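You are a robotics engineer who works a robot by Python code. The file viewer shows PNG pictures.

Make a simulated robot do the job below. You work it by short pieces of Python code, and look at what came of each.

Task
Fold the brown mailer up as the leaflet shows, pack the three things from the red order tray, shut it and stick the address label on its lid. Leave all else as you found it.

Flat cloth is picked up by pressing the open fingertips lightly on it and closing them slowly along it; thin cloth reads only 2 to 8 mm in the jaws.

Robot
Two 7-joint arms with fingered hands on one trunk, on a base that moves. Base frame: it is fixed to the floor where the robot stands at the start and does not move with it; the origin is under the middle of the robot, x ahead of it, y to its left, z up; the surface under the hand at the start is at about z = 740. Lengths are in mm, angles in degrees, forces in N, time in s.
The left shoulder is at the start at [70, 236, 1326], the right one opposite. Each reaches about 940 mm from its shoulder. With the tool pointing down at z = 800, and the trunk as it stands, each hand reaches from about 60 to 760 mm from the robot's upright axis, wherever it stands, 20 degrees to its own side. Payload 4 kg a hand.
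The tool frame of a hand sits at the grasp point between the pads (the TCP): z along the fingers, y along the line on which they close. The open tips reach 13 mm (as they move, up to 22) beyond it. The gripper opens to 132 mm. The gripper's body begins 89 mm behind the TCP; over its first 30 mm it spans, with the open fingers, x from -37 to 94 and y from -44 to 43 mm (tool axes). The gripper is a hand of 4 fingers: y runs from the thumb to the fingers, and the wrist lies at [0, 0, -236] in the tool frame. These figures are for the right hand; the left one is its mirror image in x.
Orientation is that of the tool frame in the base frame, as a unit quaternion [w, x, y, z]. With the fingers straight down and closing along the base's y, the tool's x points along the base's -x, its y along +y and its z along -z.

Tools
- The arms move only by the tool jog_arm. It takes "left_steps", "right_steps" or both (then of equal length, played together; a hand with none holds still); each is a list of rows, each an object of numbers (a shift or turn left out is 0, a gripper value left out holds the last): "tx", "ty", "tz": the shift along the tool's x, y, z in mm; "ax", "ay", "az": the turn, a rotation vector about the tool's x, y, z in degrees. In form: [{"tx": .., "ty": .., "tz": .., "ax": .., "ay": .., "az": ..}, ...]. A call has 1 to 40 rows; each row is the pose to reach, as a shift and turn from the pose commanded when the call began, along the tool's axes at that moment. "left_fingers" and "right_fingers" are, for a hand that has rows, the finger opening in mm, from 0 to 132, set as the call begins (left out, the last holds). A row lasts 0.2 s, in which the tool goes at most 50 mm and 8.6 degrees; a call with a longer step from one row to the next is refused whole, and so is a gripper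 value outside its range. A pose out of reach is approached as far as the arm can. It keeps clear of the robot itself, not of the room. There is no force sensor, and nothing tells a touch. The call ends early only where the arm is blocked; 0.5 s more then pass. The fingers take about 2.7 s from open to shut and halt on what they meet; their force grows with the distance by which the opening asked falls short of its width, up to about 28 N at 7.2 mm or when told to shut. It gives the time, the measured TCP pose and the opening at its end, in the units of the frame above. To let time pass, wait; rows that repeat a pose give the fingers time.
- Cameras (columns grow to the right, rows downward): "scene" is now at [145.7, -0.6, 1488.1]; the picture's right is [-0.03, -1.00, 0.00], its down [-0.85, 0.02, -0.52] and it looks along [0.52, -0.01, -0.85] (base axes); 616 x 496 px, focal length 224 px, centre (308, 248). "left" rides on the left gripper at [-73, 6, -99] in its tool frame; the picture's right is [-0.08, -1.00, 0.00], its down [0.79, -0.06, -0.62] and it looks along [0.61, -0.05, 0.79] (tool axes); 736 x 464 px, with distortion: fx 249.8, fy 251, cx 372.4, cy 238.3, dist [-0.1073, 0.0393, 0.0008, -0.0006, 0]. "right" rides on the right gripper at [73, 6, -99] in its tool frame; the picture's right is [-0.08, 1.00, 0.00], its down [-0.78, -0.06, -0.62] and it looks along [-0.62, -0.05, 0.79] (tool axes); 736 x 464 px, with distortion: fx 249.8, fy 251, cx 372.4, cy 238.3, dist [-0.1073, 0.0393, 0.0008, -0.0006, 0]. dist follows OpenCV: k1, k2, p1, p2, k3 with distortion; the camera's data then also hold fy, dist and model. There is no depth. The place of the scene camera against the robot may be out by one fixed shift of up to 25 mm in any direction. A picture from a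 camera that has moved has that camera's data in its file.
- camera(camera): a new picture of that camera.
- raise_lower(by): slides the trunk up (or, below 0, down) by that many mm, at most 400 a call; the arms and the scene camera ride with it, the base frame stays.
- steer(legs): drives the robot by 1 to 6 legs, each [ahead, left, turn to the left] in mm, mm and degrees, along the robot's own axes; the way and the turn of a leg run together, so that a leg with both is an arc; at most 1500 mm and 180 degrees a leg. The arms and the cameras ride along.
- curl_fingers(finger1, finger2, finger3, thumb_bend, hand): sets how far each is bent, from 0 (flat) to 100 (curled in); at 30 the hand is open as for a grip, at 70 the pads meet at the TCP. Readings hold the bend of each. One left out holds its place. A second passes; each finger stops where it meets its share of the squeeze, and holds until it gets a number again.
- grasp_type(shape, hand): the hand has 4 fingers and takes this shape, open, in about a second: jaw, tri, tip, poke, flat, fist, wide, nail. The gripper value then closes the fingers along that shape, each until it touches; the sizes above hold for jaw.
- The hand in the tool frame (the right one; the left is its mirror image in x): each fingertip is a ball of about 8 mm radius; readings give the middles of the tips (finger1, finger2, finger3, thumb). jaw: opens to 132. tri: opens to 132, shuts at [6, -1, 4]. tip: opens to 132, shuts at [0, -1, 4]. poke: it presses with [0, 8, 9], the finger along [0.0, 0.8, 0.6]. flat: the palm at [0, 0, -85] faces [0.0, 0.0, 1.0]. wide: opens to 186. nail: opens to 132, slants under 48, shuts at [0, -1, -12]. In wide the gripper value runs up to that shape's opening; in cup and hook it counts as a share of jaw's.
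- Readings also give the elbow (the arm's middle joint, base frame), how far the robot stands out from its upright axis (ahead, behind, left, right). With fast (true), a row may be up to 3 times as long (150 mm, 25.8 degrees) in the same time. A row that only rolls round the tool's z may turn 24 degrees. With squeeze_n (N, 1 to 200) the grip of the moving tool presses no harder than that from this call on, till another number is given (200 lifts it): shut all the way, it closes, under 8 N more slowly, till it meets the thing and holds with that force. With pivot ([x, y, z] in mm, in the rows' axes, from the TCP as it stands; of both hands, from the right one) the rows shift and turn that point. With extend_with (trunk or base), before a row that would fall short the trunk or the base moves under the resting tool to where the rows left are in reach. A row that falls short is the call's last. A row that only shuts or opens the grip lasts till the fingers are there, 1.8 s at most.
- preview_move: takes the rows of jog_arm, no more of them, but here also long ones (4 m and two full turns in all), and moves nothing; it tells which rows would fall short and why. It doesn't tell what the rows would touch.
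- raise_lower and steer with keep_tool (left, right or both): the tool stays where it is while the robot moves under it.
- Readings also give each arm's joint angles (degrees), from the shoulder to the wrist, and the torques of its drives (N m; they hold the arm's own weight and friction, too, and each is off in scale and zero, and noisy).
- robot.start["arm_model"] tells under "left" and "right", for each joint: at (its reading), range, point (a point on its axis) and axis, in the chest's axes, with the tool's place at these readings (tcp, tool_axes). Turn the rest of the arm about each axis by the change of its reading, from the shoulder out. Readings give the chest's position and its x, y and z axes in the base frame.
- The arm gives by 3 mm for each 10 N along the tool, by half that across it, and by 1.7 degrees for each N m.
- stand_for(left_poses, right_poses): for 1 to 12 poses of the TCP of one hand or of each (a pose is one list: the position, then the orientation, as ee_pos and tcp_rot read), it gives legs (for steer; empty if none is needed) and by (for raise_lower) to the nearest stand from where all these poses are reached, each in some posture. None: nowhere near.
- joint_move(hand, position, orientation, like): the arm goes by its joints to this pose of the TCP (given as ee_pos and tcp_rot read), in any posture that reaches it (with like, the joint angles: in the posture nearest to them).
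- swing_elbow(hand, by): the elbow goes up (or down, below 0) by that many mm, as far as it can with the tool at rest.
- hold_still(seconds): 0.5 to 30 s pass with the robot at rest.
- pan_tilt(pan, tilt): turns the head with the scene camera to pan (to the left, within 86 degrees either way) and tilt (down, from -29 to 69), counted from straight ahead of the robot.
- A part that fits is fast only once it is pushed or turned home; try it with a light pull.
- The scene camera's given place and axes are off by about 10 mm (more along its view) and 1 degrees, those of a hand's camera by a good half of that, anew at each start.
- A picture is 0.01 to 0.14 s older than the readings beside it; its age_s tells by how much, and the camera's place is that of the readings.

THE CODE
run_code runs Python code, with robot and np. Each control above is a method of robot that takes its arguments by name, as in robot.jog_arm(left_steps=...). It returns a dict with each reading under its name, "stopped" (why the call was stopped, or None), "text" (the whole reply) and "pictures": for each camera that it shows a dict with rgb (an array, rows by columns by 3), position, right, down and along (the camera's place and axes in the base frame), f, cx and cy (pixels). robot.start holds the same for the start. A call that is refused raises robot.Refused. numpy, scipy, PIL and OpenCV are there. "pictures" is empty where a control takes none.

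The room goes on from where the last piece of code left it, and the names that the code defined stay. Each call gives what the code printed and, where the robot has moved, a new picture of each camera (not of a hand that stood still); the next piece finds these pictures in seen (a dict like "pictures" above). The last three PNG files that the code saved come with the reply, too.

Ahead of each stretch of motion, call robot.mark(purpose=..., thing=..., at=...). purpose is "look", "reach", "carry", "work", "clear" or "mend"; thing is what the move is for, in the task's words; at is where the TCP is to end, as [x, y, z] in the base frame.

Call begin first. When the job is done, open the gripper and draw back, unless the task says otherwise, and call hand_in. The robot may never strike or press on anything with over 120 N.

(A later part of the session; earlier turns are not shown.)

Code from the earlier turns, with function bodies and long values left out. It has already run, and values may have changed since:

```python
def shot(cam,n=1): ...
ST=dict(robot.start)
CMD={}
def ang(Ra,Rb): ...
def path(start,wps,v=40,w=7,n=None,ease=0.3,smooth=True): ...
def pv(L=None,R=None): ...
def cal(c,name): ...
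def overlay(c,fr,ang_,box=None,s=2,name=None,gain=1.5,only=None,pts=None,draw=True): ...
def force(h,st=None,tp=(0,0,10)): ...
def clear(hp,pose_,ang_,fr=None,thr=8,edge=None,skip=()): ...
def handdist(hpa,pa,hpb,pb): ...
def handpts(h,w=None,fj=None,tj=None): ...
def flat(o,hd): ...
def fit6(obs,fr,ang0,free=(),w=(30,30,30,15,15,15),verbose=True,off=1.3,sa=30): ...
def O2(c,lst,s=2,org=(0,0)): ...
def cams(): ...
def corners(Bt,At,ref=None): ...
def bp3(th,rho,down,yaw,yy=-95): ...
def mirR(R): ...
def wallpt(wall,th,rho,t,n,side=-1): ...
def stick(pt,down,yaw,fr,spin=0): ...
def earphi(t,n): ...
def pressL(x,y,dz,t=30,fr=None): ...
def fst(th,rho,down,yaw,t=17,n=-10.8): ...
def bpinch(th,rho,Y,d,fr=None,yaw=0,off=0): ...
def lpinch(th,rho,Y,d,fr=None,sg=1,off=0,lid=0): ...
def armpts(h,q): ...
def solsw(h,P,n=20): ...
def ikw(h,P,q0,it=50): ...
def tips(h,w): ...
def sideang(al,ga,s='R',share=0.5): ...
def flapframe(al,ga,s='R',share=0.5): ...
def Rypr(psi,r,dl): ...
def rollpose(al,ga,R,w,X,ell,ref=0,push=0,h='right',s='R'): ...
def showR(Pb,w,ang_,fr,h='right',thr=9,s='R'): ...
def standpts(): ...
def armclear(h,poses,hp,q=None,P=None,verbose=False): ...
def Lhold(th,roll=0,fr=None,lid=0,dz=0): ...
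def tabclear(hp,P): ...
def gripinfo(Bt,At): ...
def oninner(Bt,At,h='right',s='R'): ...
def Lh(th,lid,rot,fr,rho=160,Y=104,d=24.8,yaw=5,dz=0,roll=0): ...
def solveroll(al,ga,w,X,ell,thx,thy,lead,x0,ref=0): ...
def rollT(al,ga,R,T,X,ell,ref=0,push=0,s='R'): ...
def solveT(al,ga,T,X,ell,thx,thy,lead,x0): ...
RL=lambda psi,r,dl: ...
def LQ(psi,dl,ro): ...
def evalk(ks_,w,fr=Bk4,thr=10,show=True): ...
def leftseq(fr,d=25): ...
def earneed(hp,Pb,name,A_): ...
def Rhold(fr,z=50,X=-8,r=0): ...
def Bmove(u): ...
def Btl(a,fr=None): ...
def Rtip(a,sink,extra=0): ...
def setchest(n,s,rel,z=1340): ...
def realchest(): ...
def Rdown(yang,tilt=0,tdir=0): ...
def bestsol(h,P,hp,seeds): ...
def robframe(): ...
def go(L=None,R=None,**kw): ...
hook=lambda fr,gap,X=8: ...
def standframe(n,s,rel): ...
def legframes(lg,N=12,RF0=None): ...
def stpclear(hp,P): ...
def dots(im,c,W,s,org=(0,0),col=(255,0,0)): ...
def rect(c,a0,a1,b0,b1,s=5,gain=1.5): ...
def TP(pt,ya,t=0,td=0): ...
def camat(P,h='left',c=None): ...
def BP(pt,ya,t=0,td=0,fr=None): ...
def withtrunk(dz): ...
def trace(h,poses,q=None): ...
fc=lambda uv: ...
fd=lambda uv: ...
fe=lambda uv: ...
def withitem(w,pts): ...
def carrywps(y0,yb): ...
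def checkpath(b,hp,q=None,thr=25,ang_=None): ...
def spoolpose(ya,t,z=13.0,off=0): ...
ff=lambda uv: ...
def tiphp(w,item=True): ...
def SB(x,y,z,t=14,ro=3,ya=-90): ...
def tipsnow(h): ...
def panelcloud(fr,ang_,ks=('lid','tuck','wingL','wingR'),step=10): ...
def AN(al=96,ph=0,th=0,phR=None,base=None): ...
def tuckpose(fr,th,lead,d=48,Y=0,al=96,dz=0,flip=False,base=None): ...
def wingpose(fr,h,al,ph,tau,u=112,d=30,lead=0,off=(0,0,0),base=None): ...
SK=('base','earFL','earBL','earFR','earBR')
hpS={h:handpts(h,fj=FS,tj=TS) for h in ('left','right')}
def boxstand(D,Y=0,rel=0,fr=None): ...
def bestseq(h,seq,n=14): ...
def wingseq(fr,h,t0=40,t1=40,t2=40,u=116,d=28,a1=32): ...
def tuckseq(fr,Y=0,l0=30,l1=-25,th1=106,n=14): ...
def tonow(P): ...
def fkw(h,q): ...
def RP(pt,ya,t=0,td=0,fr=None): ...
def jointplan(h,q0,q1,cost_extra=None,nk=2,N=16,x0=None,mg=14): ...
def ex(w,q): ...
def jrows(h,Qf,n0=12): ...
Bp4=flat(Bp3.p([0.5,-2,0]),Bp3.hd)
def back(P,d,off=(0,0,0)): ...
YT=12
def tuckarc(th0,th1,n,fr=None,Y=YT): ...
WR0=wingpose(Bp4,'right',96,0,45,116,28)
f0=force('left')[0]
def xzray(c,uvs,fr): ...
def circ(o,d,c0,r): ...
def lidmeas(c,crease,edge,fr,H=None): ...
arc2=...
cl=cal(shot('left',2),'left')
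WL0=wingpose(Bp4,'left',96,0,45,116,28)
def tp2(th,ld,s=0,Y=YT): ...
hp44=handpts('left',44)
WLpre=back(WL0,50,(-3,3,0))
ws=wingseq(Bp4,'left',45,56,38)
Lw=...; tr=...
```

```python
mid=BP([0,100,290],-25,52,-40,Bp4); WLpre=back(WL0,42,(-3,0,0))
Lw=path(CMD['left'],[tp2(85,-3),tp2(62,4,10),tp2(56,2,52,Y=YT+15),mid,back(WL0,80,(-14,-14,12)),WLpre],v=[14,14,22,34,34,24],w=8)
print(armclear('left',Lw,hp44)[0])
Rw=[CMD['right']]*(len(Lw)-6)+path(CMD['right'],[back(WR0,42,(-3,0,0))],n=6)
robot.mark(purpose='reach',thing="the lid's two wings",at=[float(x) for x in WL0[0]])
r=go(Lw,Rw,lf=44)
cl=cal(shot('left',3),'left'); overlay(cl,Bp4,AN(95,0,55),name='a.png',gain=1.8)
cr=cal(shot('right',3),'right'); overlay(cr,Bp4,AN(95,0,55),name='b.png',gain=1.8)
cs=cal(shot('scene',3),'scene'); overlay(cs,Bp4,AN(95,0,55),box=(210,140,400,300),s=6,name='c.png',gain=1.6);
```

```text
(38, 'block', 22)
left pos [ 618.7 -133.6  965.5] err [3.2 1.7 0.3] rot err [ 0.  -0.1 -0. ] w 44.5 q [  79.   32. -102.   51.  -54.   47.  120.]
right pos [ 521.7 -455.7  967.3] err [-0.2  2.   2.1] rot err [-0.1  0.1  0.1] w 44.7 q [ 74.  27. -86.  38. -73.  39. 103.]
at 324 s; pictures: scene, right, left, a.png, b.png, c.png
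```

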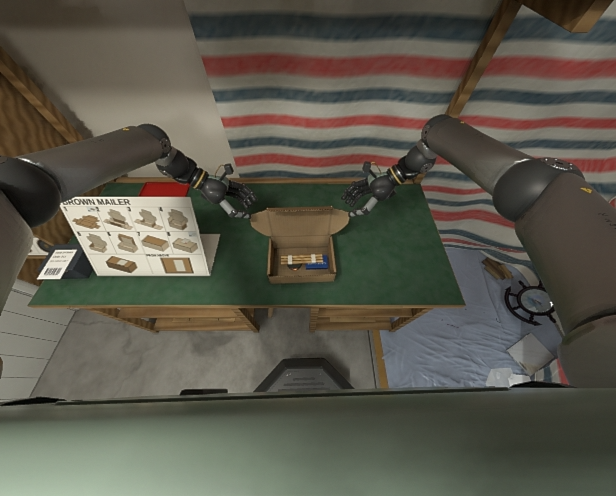

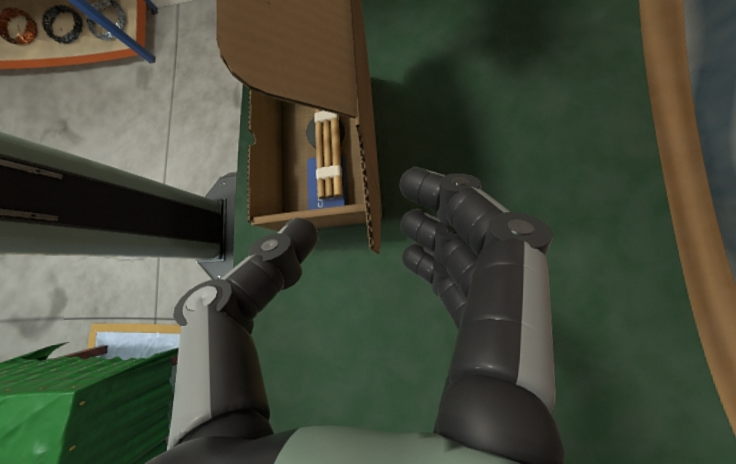

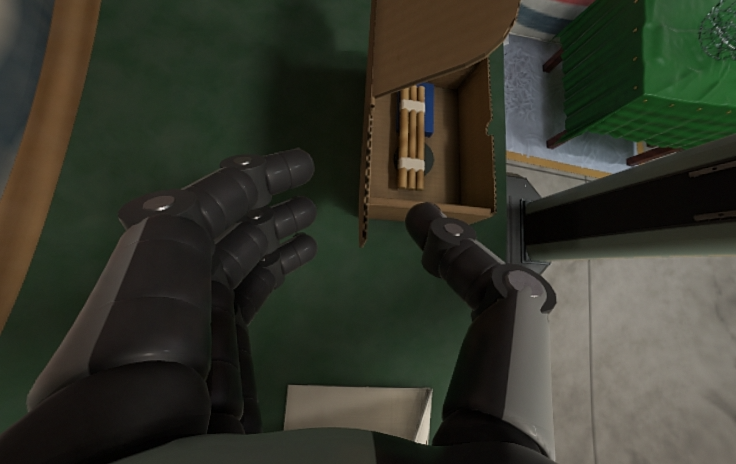

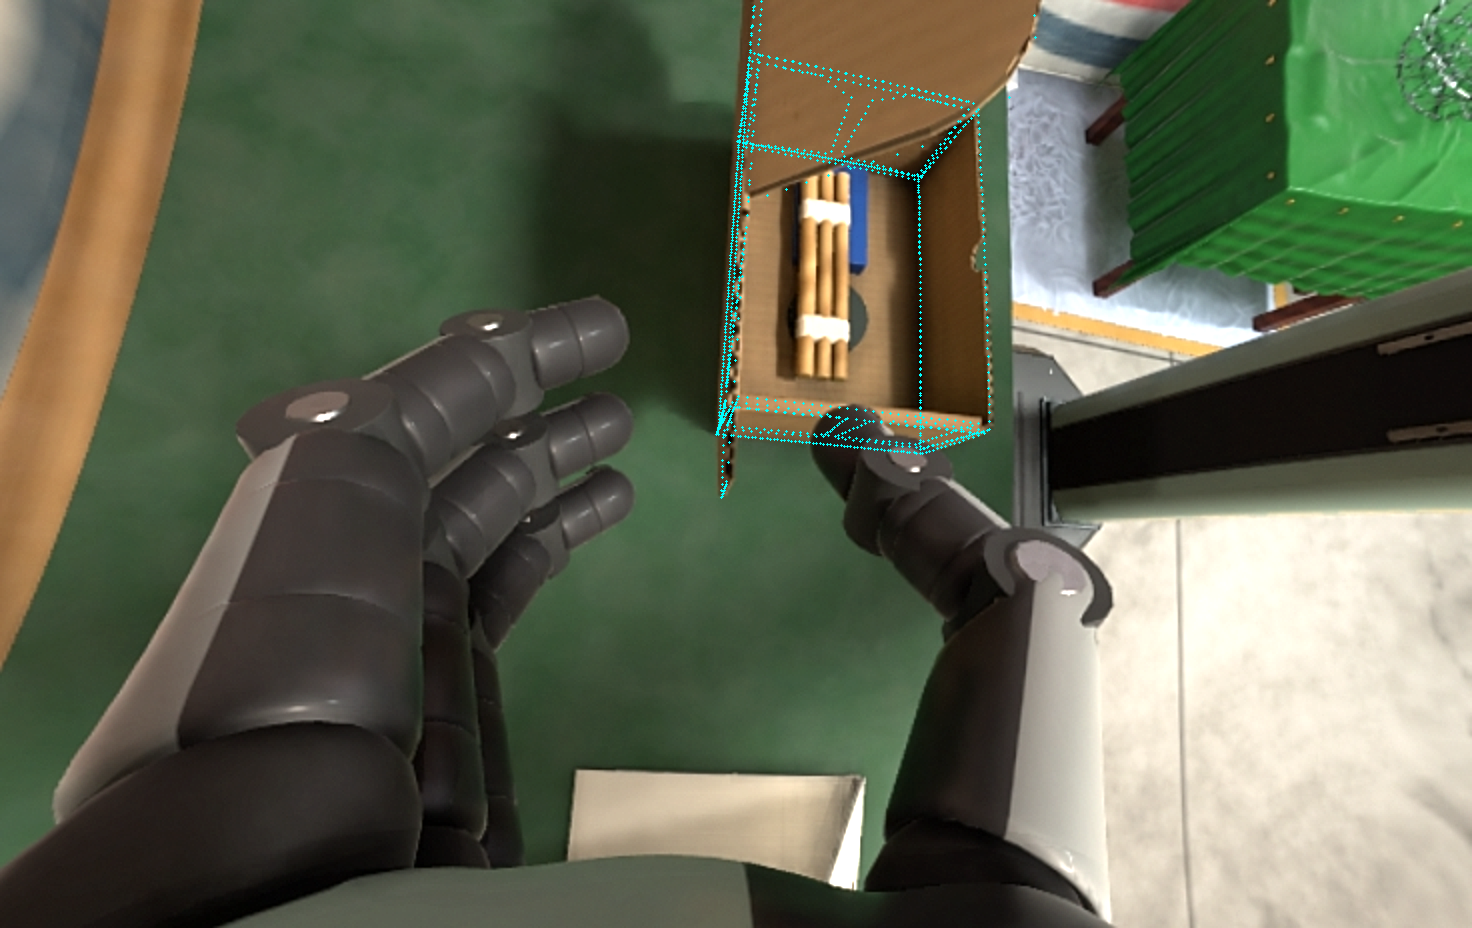

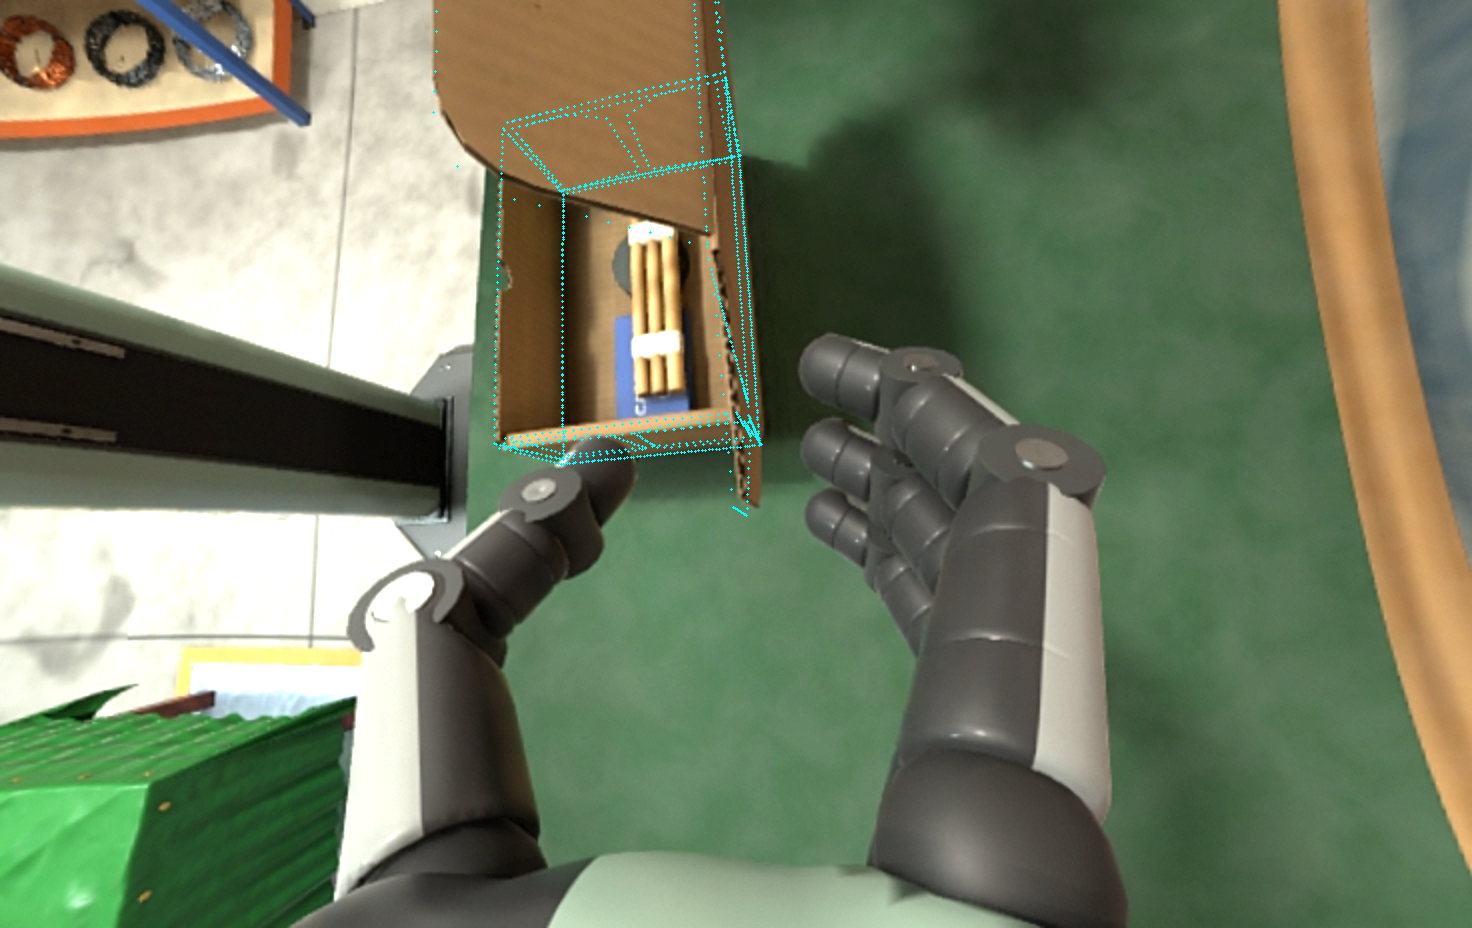

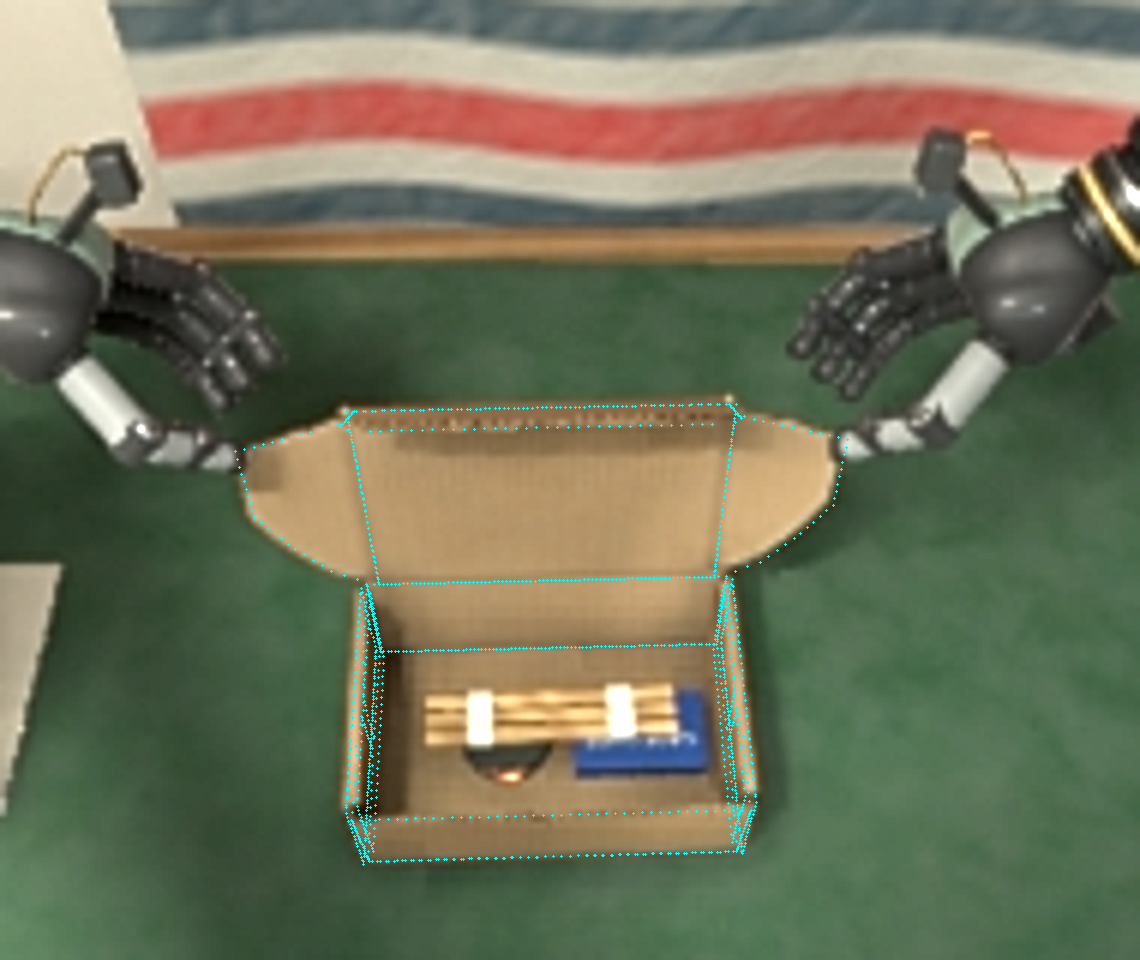

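```python
AL0=95.5
def wp2(h,al,ph,tau,lead=0,off=(0,0,0),u=116,d=28,fr=None): return wingpose(fr or Bp4,h,al,ph,tau,u,d,lead,off)
W0={h:wp2(h,AL0,0,45,0,(0,0,-1.5)) for h in ('left','right')}
def foldrows(h,phs): return [wp2(h,AL0,ph,np.interp(ph,[0,98],[45,54]),np.interp(ph,[0,15,70,98],[0,8,8,0]),(0,0,np.interp(ph,[0,15],[-1.5,-3]))) for ph in phs]
ph1=[4,9,15,22,29,36,43,50]; ph2=[57,64,71,78,85,91,95,98]
print(pv(*[path(CMD[h],[W0[h]],n=4)+foldrows(h,ph1+ph2) for h in ('left','right')]))
f0={h:force(h)[0] for h in ('left','right')}
r=go(*[path(CMD[h],[W0[h]],n=4) for h in ('left','right')],lf=22,rf=22)
r=go(*[[W0[h]]*3 for h in ('left','right')],lf=0,rf=0)
def FF(): return {h:(Bp4.R.T@(force(h)[0]-f0[h])).round(1).tolist() for h in ('left','right')}
print(FF(),ST['left_fingertips'],ST['right_fingertips'])
assert ST['left_gripper_width']<7 and ST['right_gripper_width']<7
robot.mark(purpose='work',thing="fold the lid's two wings in",at=[float(x) for x in foldrows('left',[98])[0][0]])
r=go(foldrows('left',ph1),foldrows('right',ph1)); print(FF())
def look3(an,fr=None,sb=(210,140,400,300)):
    global cl,cr,cs
    fr=fr or Bp4
    cl=cal(shot('left',2),'left'); overlay(cl,fr,an,name='a.png',gain=1.8)
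    cr=cal(shot('right',2),'right'); overlay(cr,fr,an,name='b.png',gain=1.8)
    cs=cal(shot('scene',3),'scene'); overlay(cs,fr,an,box=sb,s=6,name='c.png',gain=1.6)
look3(AN(AL0,50,55))
```

```text
every row is in reach
left pos [ 606.4 -162.9  935. ] err [0.3 0.6 0.7] rot err [-0.1  0.1  0.1] w 23.6 q [  75.   30. -100.   50.  -52.   44.  121.]
right pos [ 528.7 -427.5  933.3] err [-0.4  1.4 -1. ] rot err [-0.1  0.2  0.3] w 20.9 q [ 71.  24. -85.  37. -70.  37. 104.]
left pos [ 606.3 -164.5  934.2] err [ 0.2 -1.  -0.1] rot err [-0.2  0.1  0.1] w 2.5 q [  75.   29. -100.   50.  -52.   43.  121.]
right pos [ 529.1 -427.5  933.1] err [ 0.   1.4 -1.2] rot err [-0.1  0.1  0.3] w 0.0 q [ 71.  24. -85.  37. -70.  37. 104.]
{'left': [0.3, -0.6, 0.3], 'right': [0.9, -0.7, 1.4]} [[-23.1, 4.8, 5.4], [-0.4, 4.8, 4.4], [23.2, 5.6, 4.1], [-0.3, -9.8, 2.2]] [[23.1, 6.0, 5.6], [0.1, 5.8, 4.7], [-23.8, 6.9, 5.1], [0.2, -7.4, 2.6]]
Traceback (most recent call last):
  File "code268", line 14, in <module>
    r=go(foldrows('left',ph1),foldrows('right',ph1)); print(FF())
  File "code192", line 7, in go
    r=play(L,R,**kw)
  File "code9", line 60, in play
    r=upd(robot.jog_arm(**k)); LAST['r']=r
          ~~~~~~~~~~~~~^^^^^
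Refused: row 3 steps farther than a row can; nothing moved
at 328 s; pictures: scene, right, left
```

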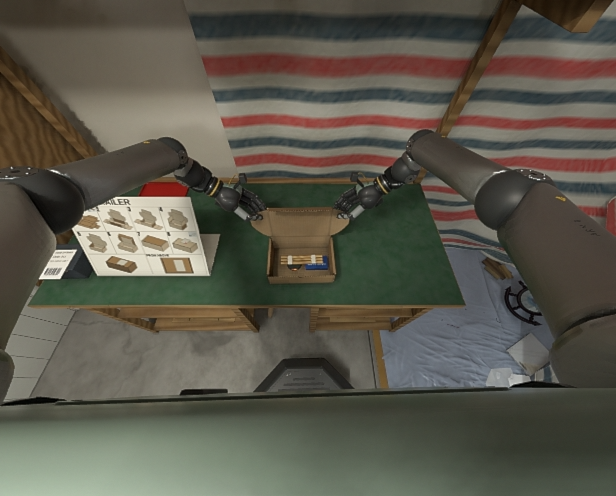

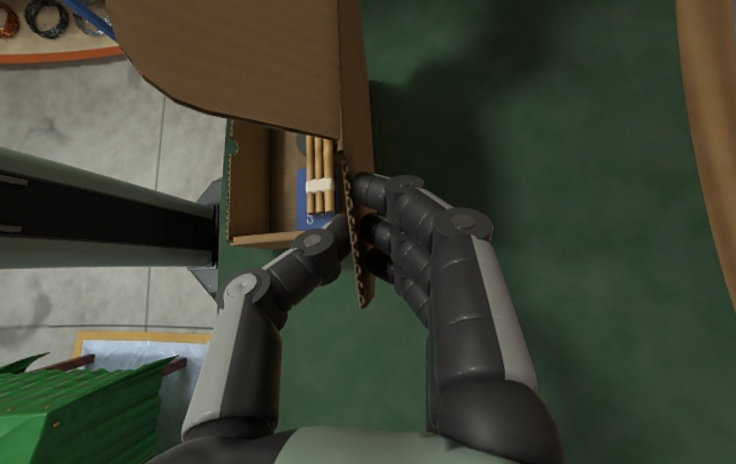

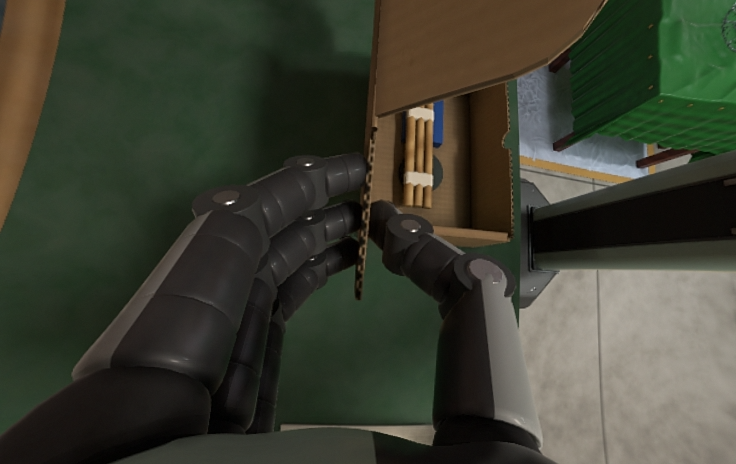

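```python
def look3(an,fr=None,sb=(210,140,400,300)):
    global cl,cr,cs
    fr=fr or Bp4
    cl=cal(shot('left',2),'left'); overlay(cl,fr,an,name='a.png',gain=1.8)
    cr=cal(shot('right',2),'right'); overlay(cr,fr,an,name='b.png',gain=1.8)
    cs=cal(shot('scene',3),'scene'); overlay(cs,fr,an,box=sb,s=6,name='c.png',gain=1.6)
ph1=[3,7.5,12.5,18.5,26,34,42,50]
r=go(foldrows('left',ph1),foldrows('right',ph1)); print(FF())
look3(AN(AL0,50,55))
```

```text
left pos [ 578.8 -165.   935.8] err [-0.7  1.7  0.9] rot err [ 0.4 -0.   0. ] w 2.7 q [ 49.  50. -74. 104. -27. -29. 171.]
right pos [ 506.2 -410.2  935.9] err [-2.1  1.7  1. ] rot err [-0.5  0.1  0.2] w 0.0 q [ 36.  46. -56. 103. -34. -30. 162.]
{'left': [-4.8, 1.4, 3.2], 'right': [-2.0, -3.6, -0.5]}
at 330 s; pictures: scene, right, left, a.png, b.png, c.png
```

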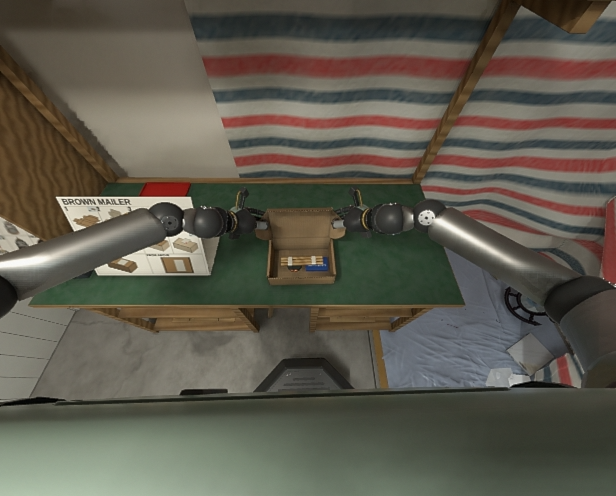

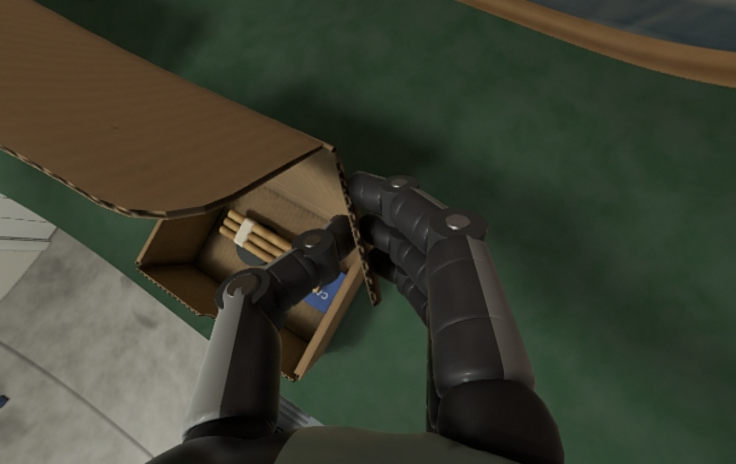

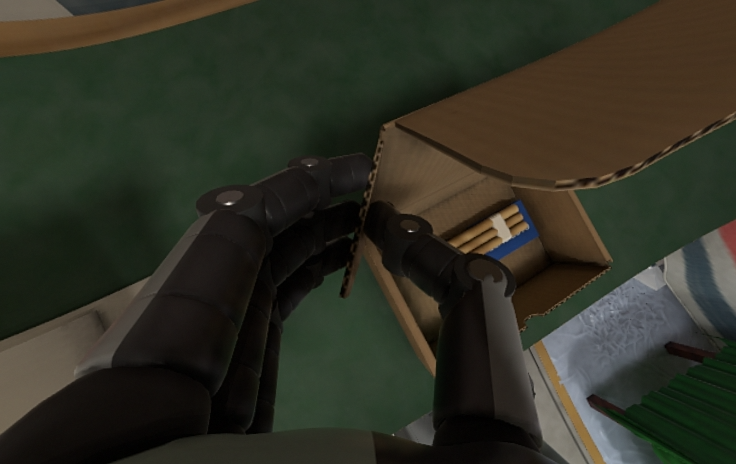

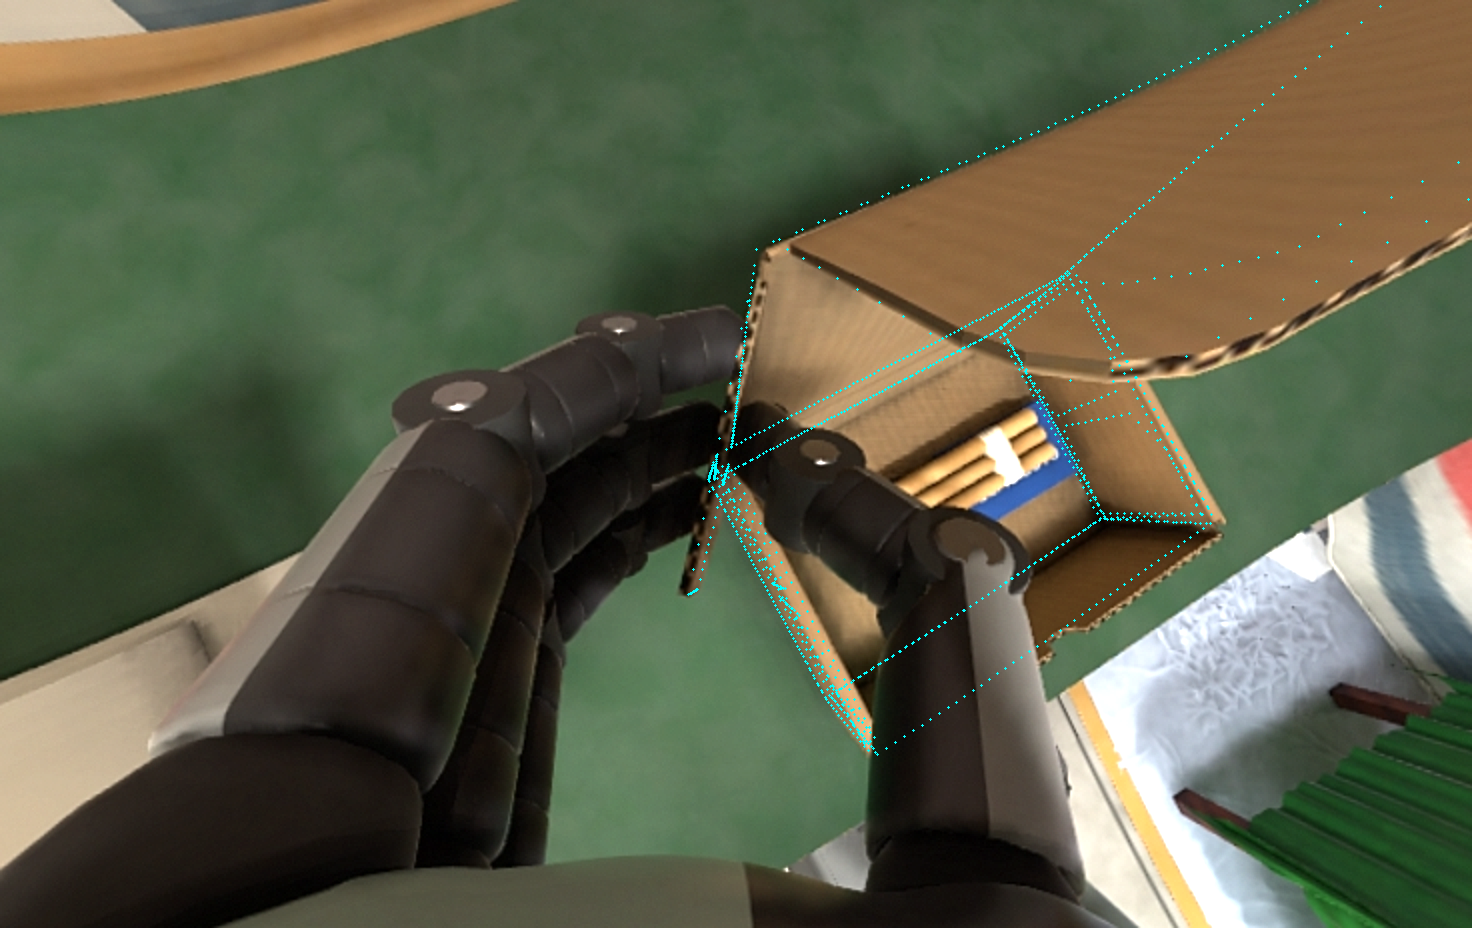

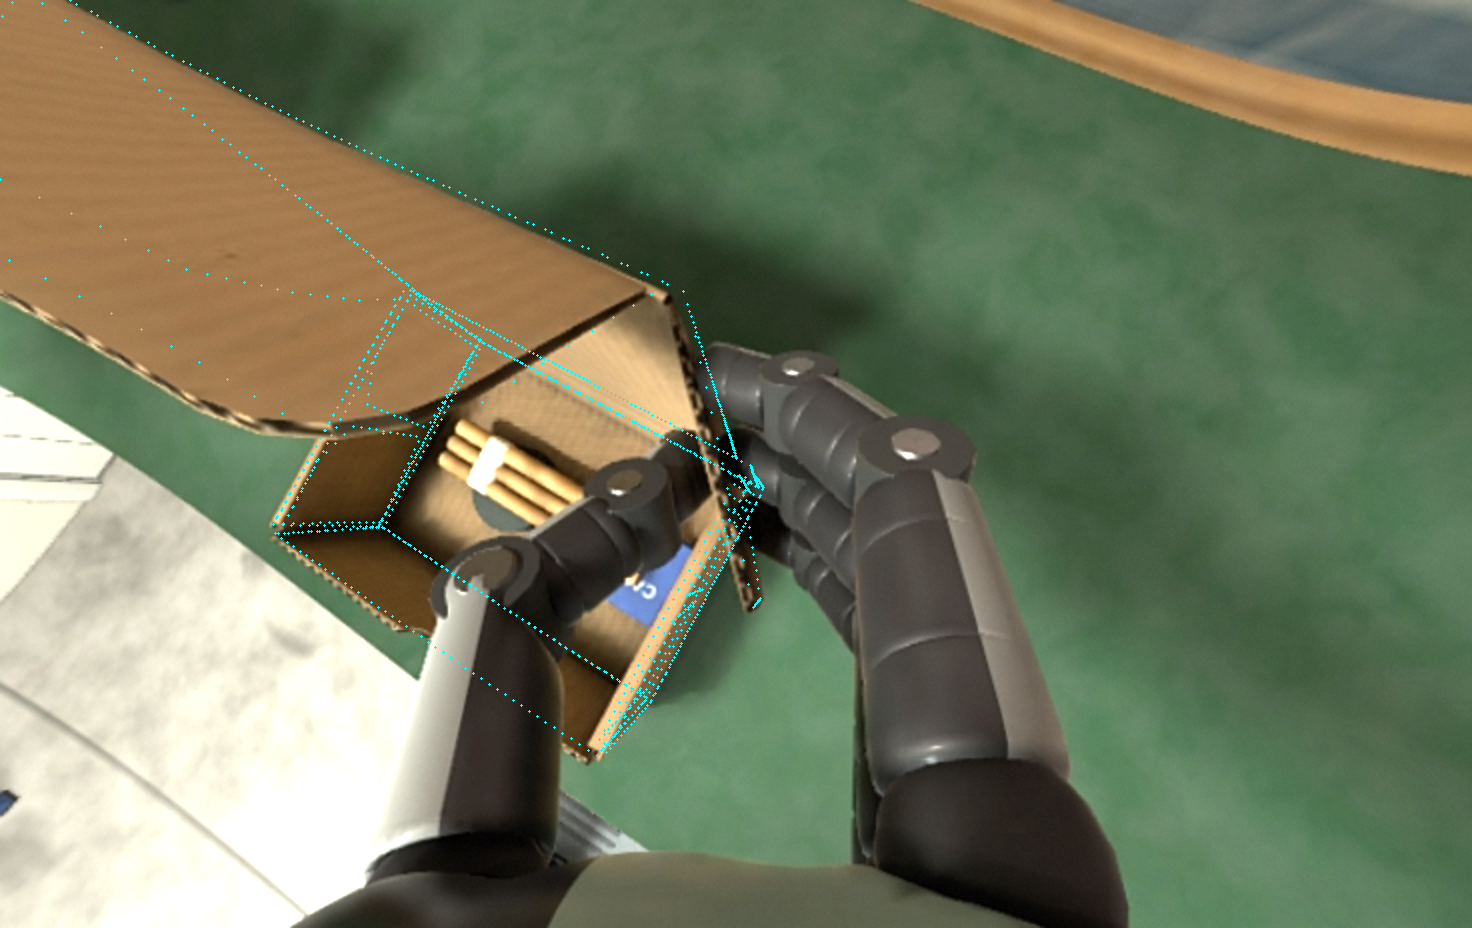

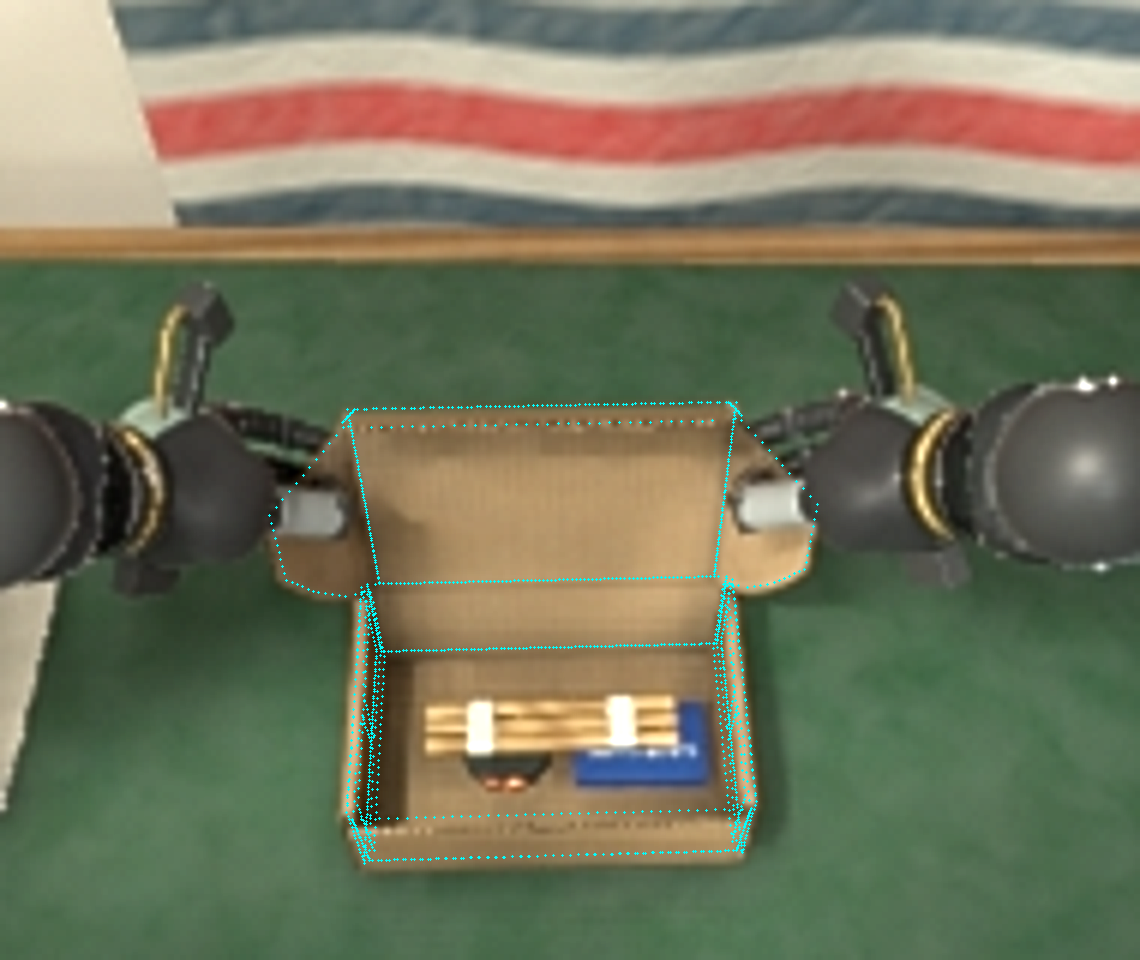

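```python
Bp5=flat(Bp4.p([-6,0,0]),Bp4.hd-0.4)
def foldrows2(h,phs): return [wp2(h,np.interp(ph,[50,98],[98,96]),ph,np.interp(ph,[0,98],[45,54]),np.interp(ph,[0,15,70,98],[0,8,8,0]),(0,0,-3),fr=Bp5) for ph in phs]
print(Bp4.inv(foldrows2('left',[50])[0][0]),Bp4.inv(CMD['left'][0]))
ph2=[57,64,71,79,86,92,96,98]
r=go(foldrows2('left',ph2),foldrows2('right',ph2)); print(FF())
look3(AN(96,95,55),Bp5)
```

```text
[ 68.7 127.1 194.7] [ 68.6 127.7 194.3]
left pos [ 562.4 -183.6  935.6] err [1.2 3.3 0. ] rot err [ 0.2  0.2 -0.1] w 2.8 q [ 38.  32. -76. 105.  16. -78. 158.]
right pos [ 498.  -383.5  936.7] err [-4.1  2.   1.1] rot err [ 0.1  0.5 -0.2] w 0.0 q [ 36.  32. -76. 106.  24. -78. 149.]
{'left': [-2.8, 3.9, 1.2], 'right': [-0.7, -3.9, -2.8]}
at 332 s; pictures: scene, right, left, a.png, b.png, c.png
```

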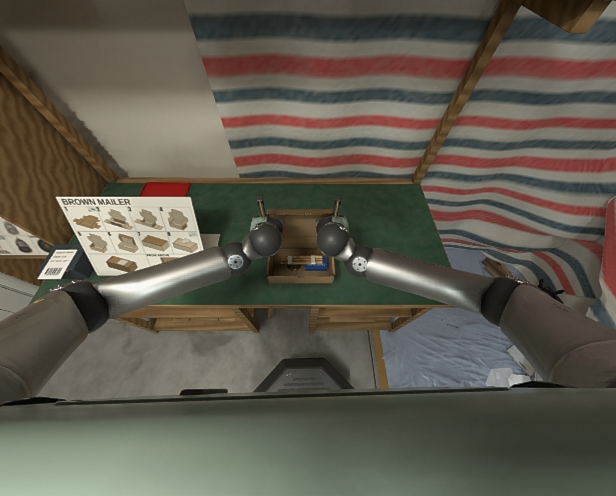

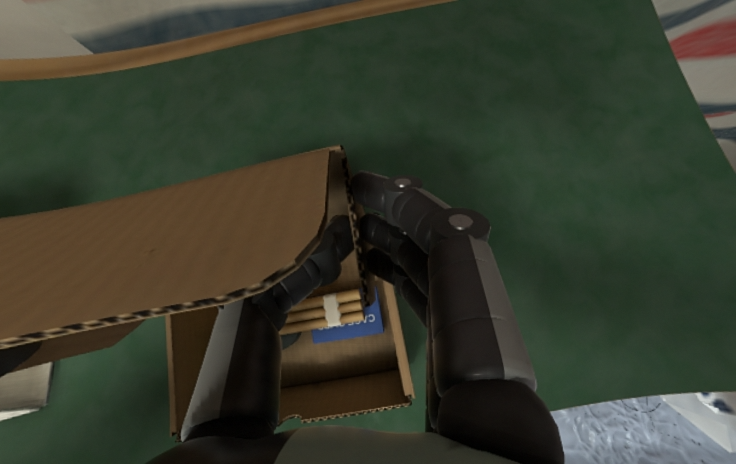

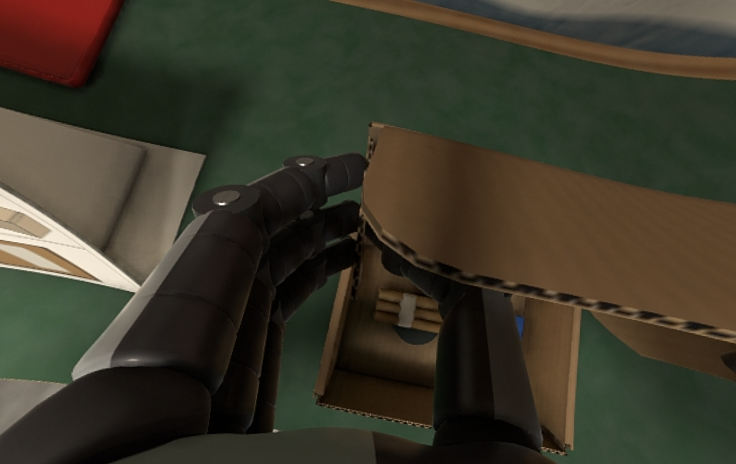

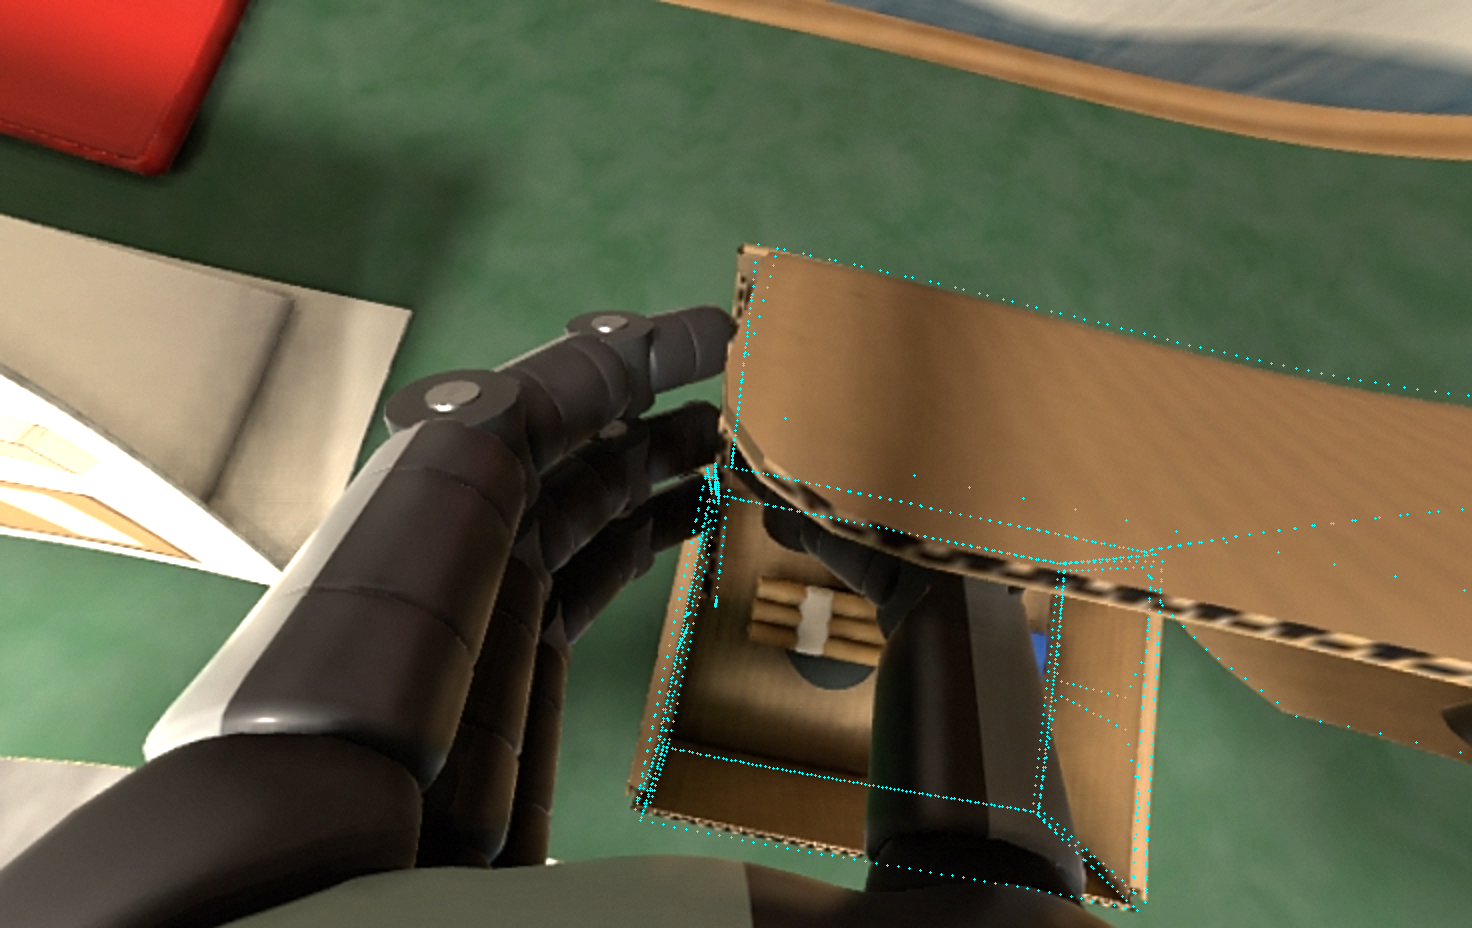

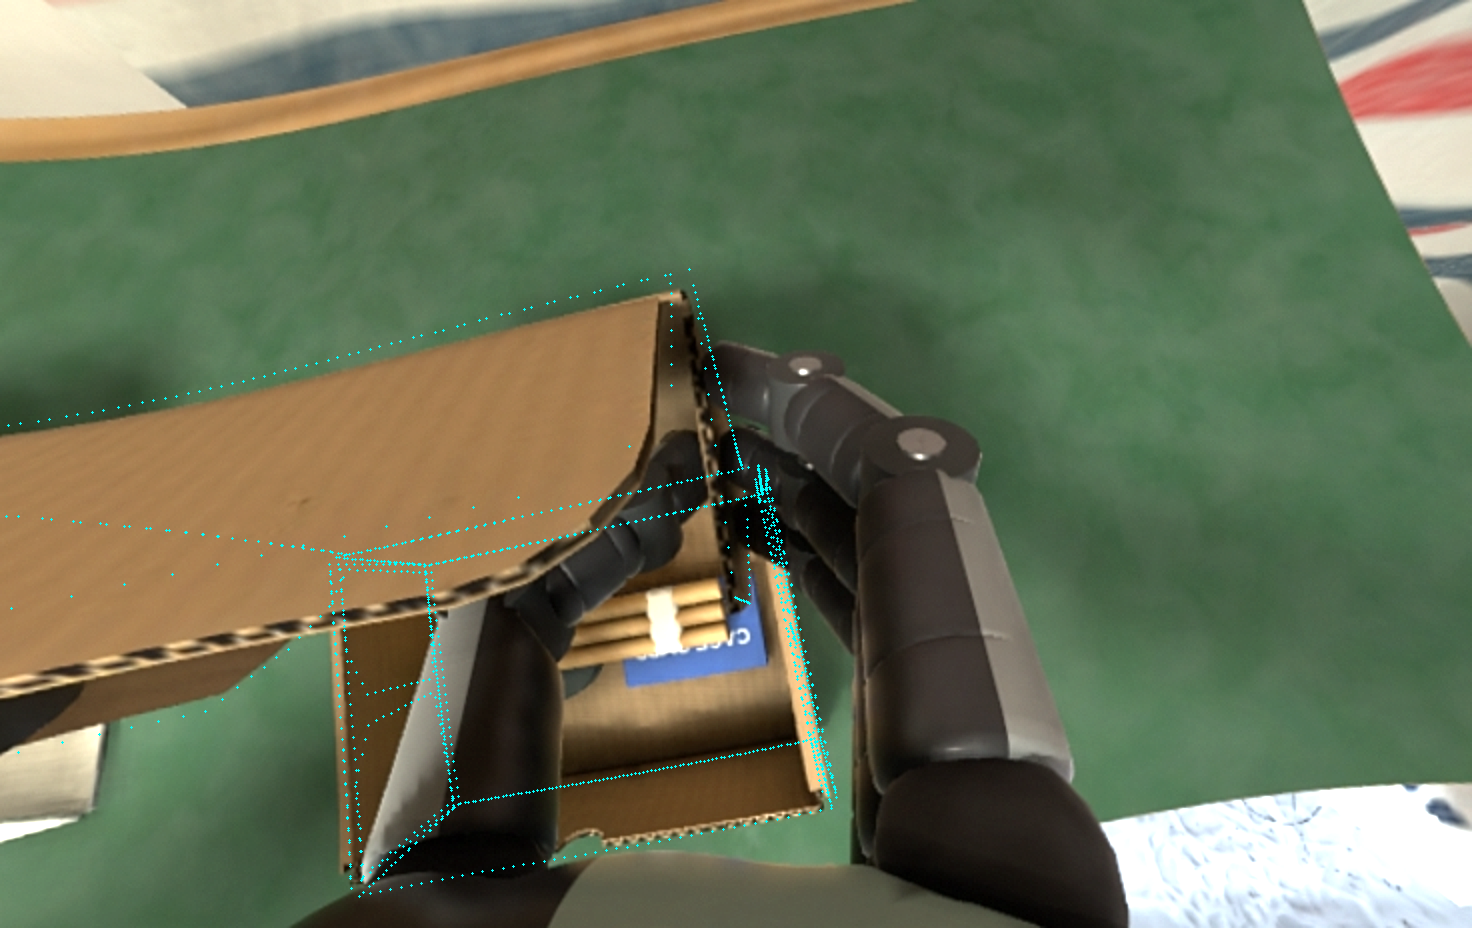

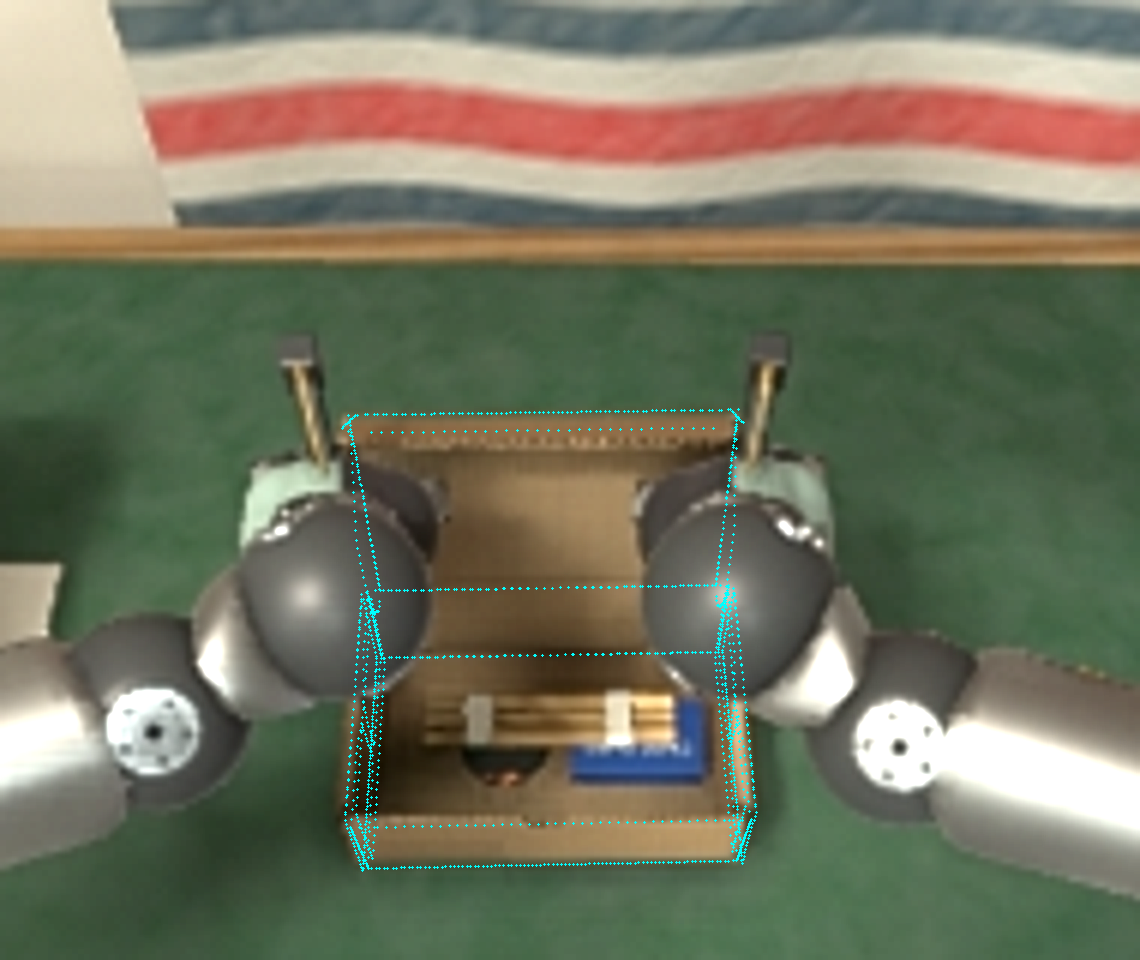

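```python
Bp6=flat(Bp5.p([2,1.5,0]),Bp5.hd)
def swing(h,als,a1=32):
    out=[]
    for al in als:
        s=(96-al)/(96-a1); k=max(0,1-s*4)
        out.append(wp2(h,al,np.interp(al,[a1,45,96],[95,98,98]),np.interp(s,[0,1],[54,39]),0,(-2*k,-1.5*k,-3),fr=Bp6))
    return out
als=[93,88,82,75,68,61,54,47,41,36,33,32]
SW={h:swing(h,als) for h in ('left','right')}
print(pv(SW['left'],SW['right']))
for h in SW:
    print(h,max(ang(a[1],b[1]) for a,b in zip(SW[h],SW[h][1:])),trace(h,SW[h])[::3],trace(h,SW[h])[-1])
    for al,P_ in list(zip(als,SW[h]))[-3:]: print('  ',al,clear(hpS[h],P_,AN(al,92,58),Bp6,thr=18,skip=SK+('wingL','wingR')))
hp18={h:handpts(h,18) for h in SW}
for s,dy,dz in ((0,0,0),(20,0,-1),(40,0,-2),(55,20,-2),(65,50,-2),(70,80,0)):
    P_=back(SW['left'][-1],s,(0,dy,dz)); print(s,dy,Bp6.inv(P_[0]).round(0),clear(hp18['left'],P_,AN(32,90,58),Bp6,thr=18,skip=SK))
print(handdist(hpS['left'],SW['left'][-1],hpS['right'],SW['right'][-1]))
```

```text
every row is in reach
left 5.3801826954426 [([36, 30, -79, 104, 41, -75, 137], 35, 0), ([19, 23, -75, 101, 71, -48, 108], 13, 0), ([-4, 14, -54, 92, 59, -8, 107], 25, 0), ([-10, 4, -42, 74, 51, 24, 113], 27, 0)] ([-11, 1, -36, 69, 46, 33, 111], 24, 0)
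   36 front:f3.2 13-, lid:f1.0tip 7+, tuck:th.2 9+, sideL:f3.0 7-, spineL:f3.0 7-, innerL:f3.0 9+
   33 front:f3.2 11-, lid:f1.0tip 7+, tuck:th.2 8+, sideL:f3.0 2-, spineL:f3.0 2-, innerL:f3.0 3+
   32 front:f3.2 11-, lid:f1.0tip 7+, tuck:th.2 8+, sideL:f3.0 -0-, spineL:f3.0 -0-, innerL:f3.0 1+
right 5.3801826954426 [([34, 29, -78, 103, 44, -74, 132], 40, 0), ([17, 23, -73, 101, 70, -47, 107], 14, 0), ([-4, 13, -54, 92, 58, -8, 107], 26, 0), ([-10, 4, -42, 74, 51, 24, 112], 27, 0)] ([-11, 1, -36, 69, 46, 33, 111], 24, 0)
   36 front:f3.2 13-, lid:f1.0tip 7+, tuck:th.2 9+, sideR:f3.0 7-, spineR:f3.0 7-, innerR:f3.0 9+
   33 front:f3.2 11-, lid:f1.0tip 7+, tuck:th.2 8+, sideR:f3.0 2-, spineR:f3.0 2-, innerR:f3.0 3+
   32 front:f3.2 11-, lid:f1.0tip 7+, tuck:th.2 8+, sideR:f3.0 -0-, spineR:f3.0 -0-, innerR:f3.0 1+
0 0 [-37. 105. 111.] front:f3.2 14-, lid:f1.0tip 13+, tuck:th.2 8+, wingL:f3.0tip 5-, sideL:f3.0tip 1-, spineL:f3.0tip 1-, innerL:f3.0tip 5+
20 0 [-57. 104. 107.] front:f3.1 12+, tuck:th.2 9+, wingL:f3.0tip 4-, sideL:f3.0tip -2-, spineL:f3.0tip -2-, innerL:f3.0tip 1+
40 0 [-76. 103. 104.] front:f3.0 3+, tuck:th.1 11+, wingL:f3.0tip 9-, sideL:f3.0tip -6-, spineL:f3.0tip -6-, innerL:f3.0tip -1+
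55 20 [-91. 122. 102.] front:f3.0tip 15-, tuck:th.1 13+, sideL:f3.0tip 12-, spineL:f3.0tip 14-
65 50 [-102.  152.  101.] 
70 80 [-107.  181.  102.] 
wrist/wrist 85
at 332 s; pictures: scene
```

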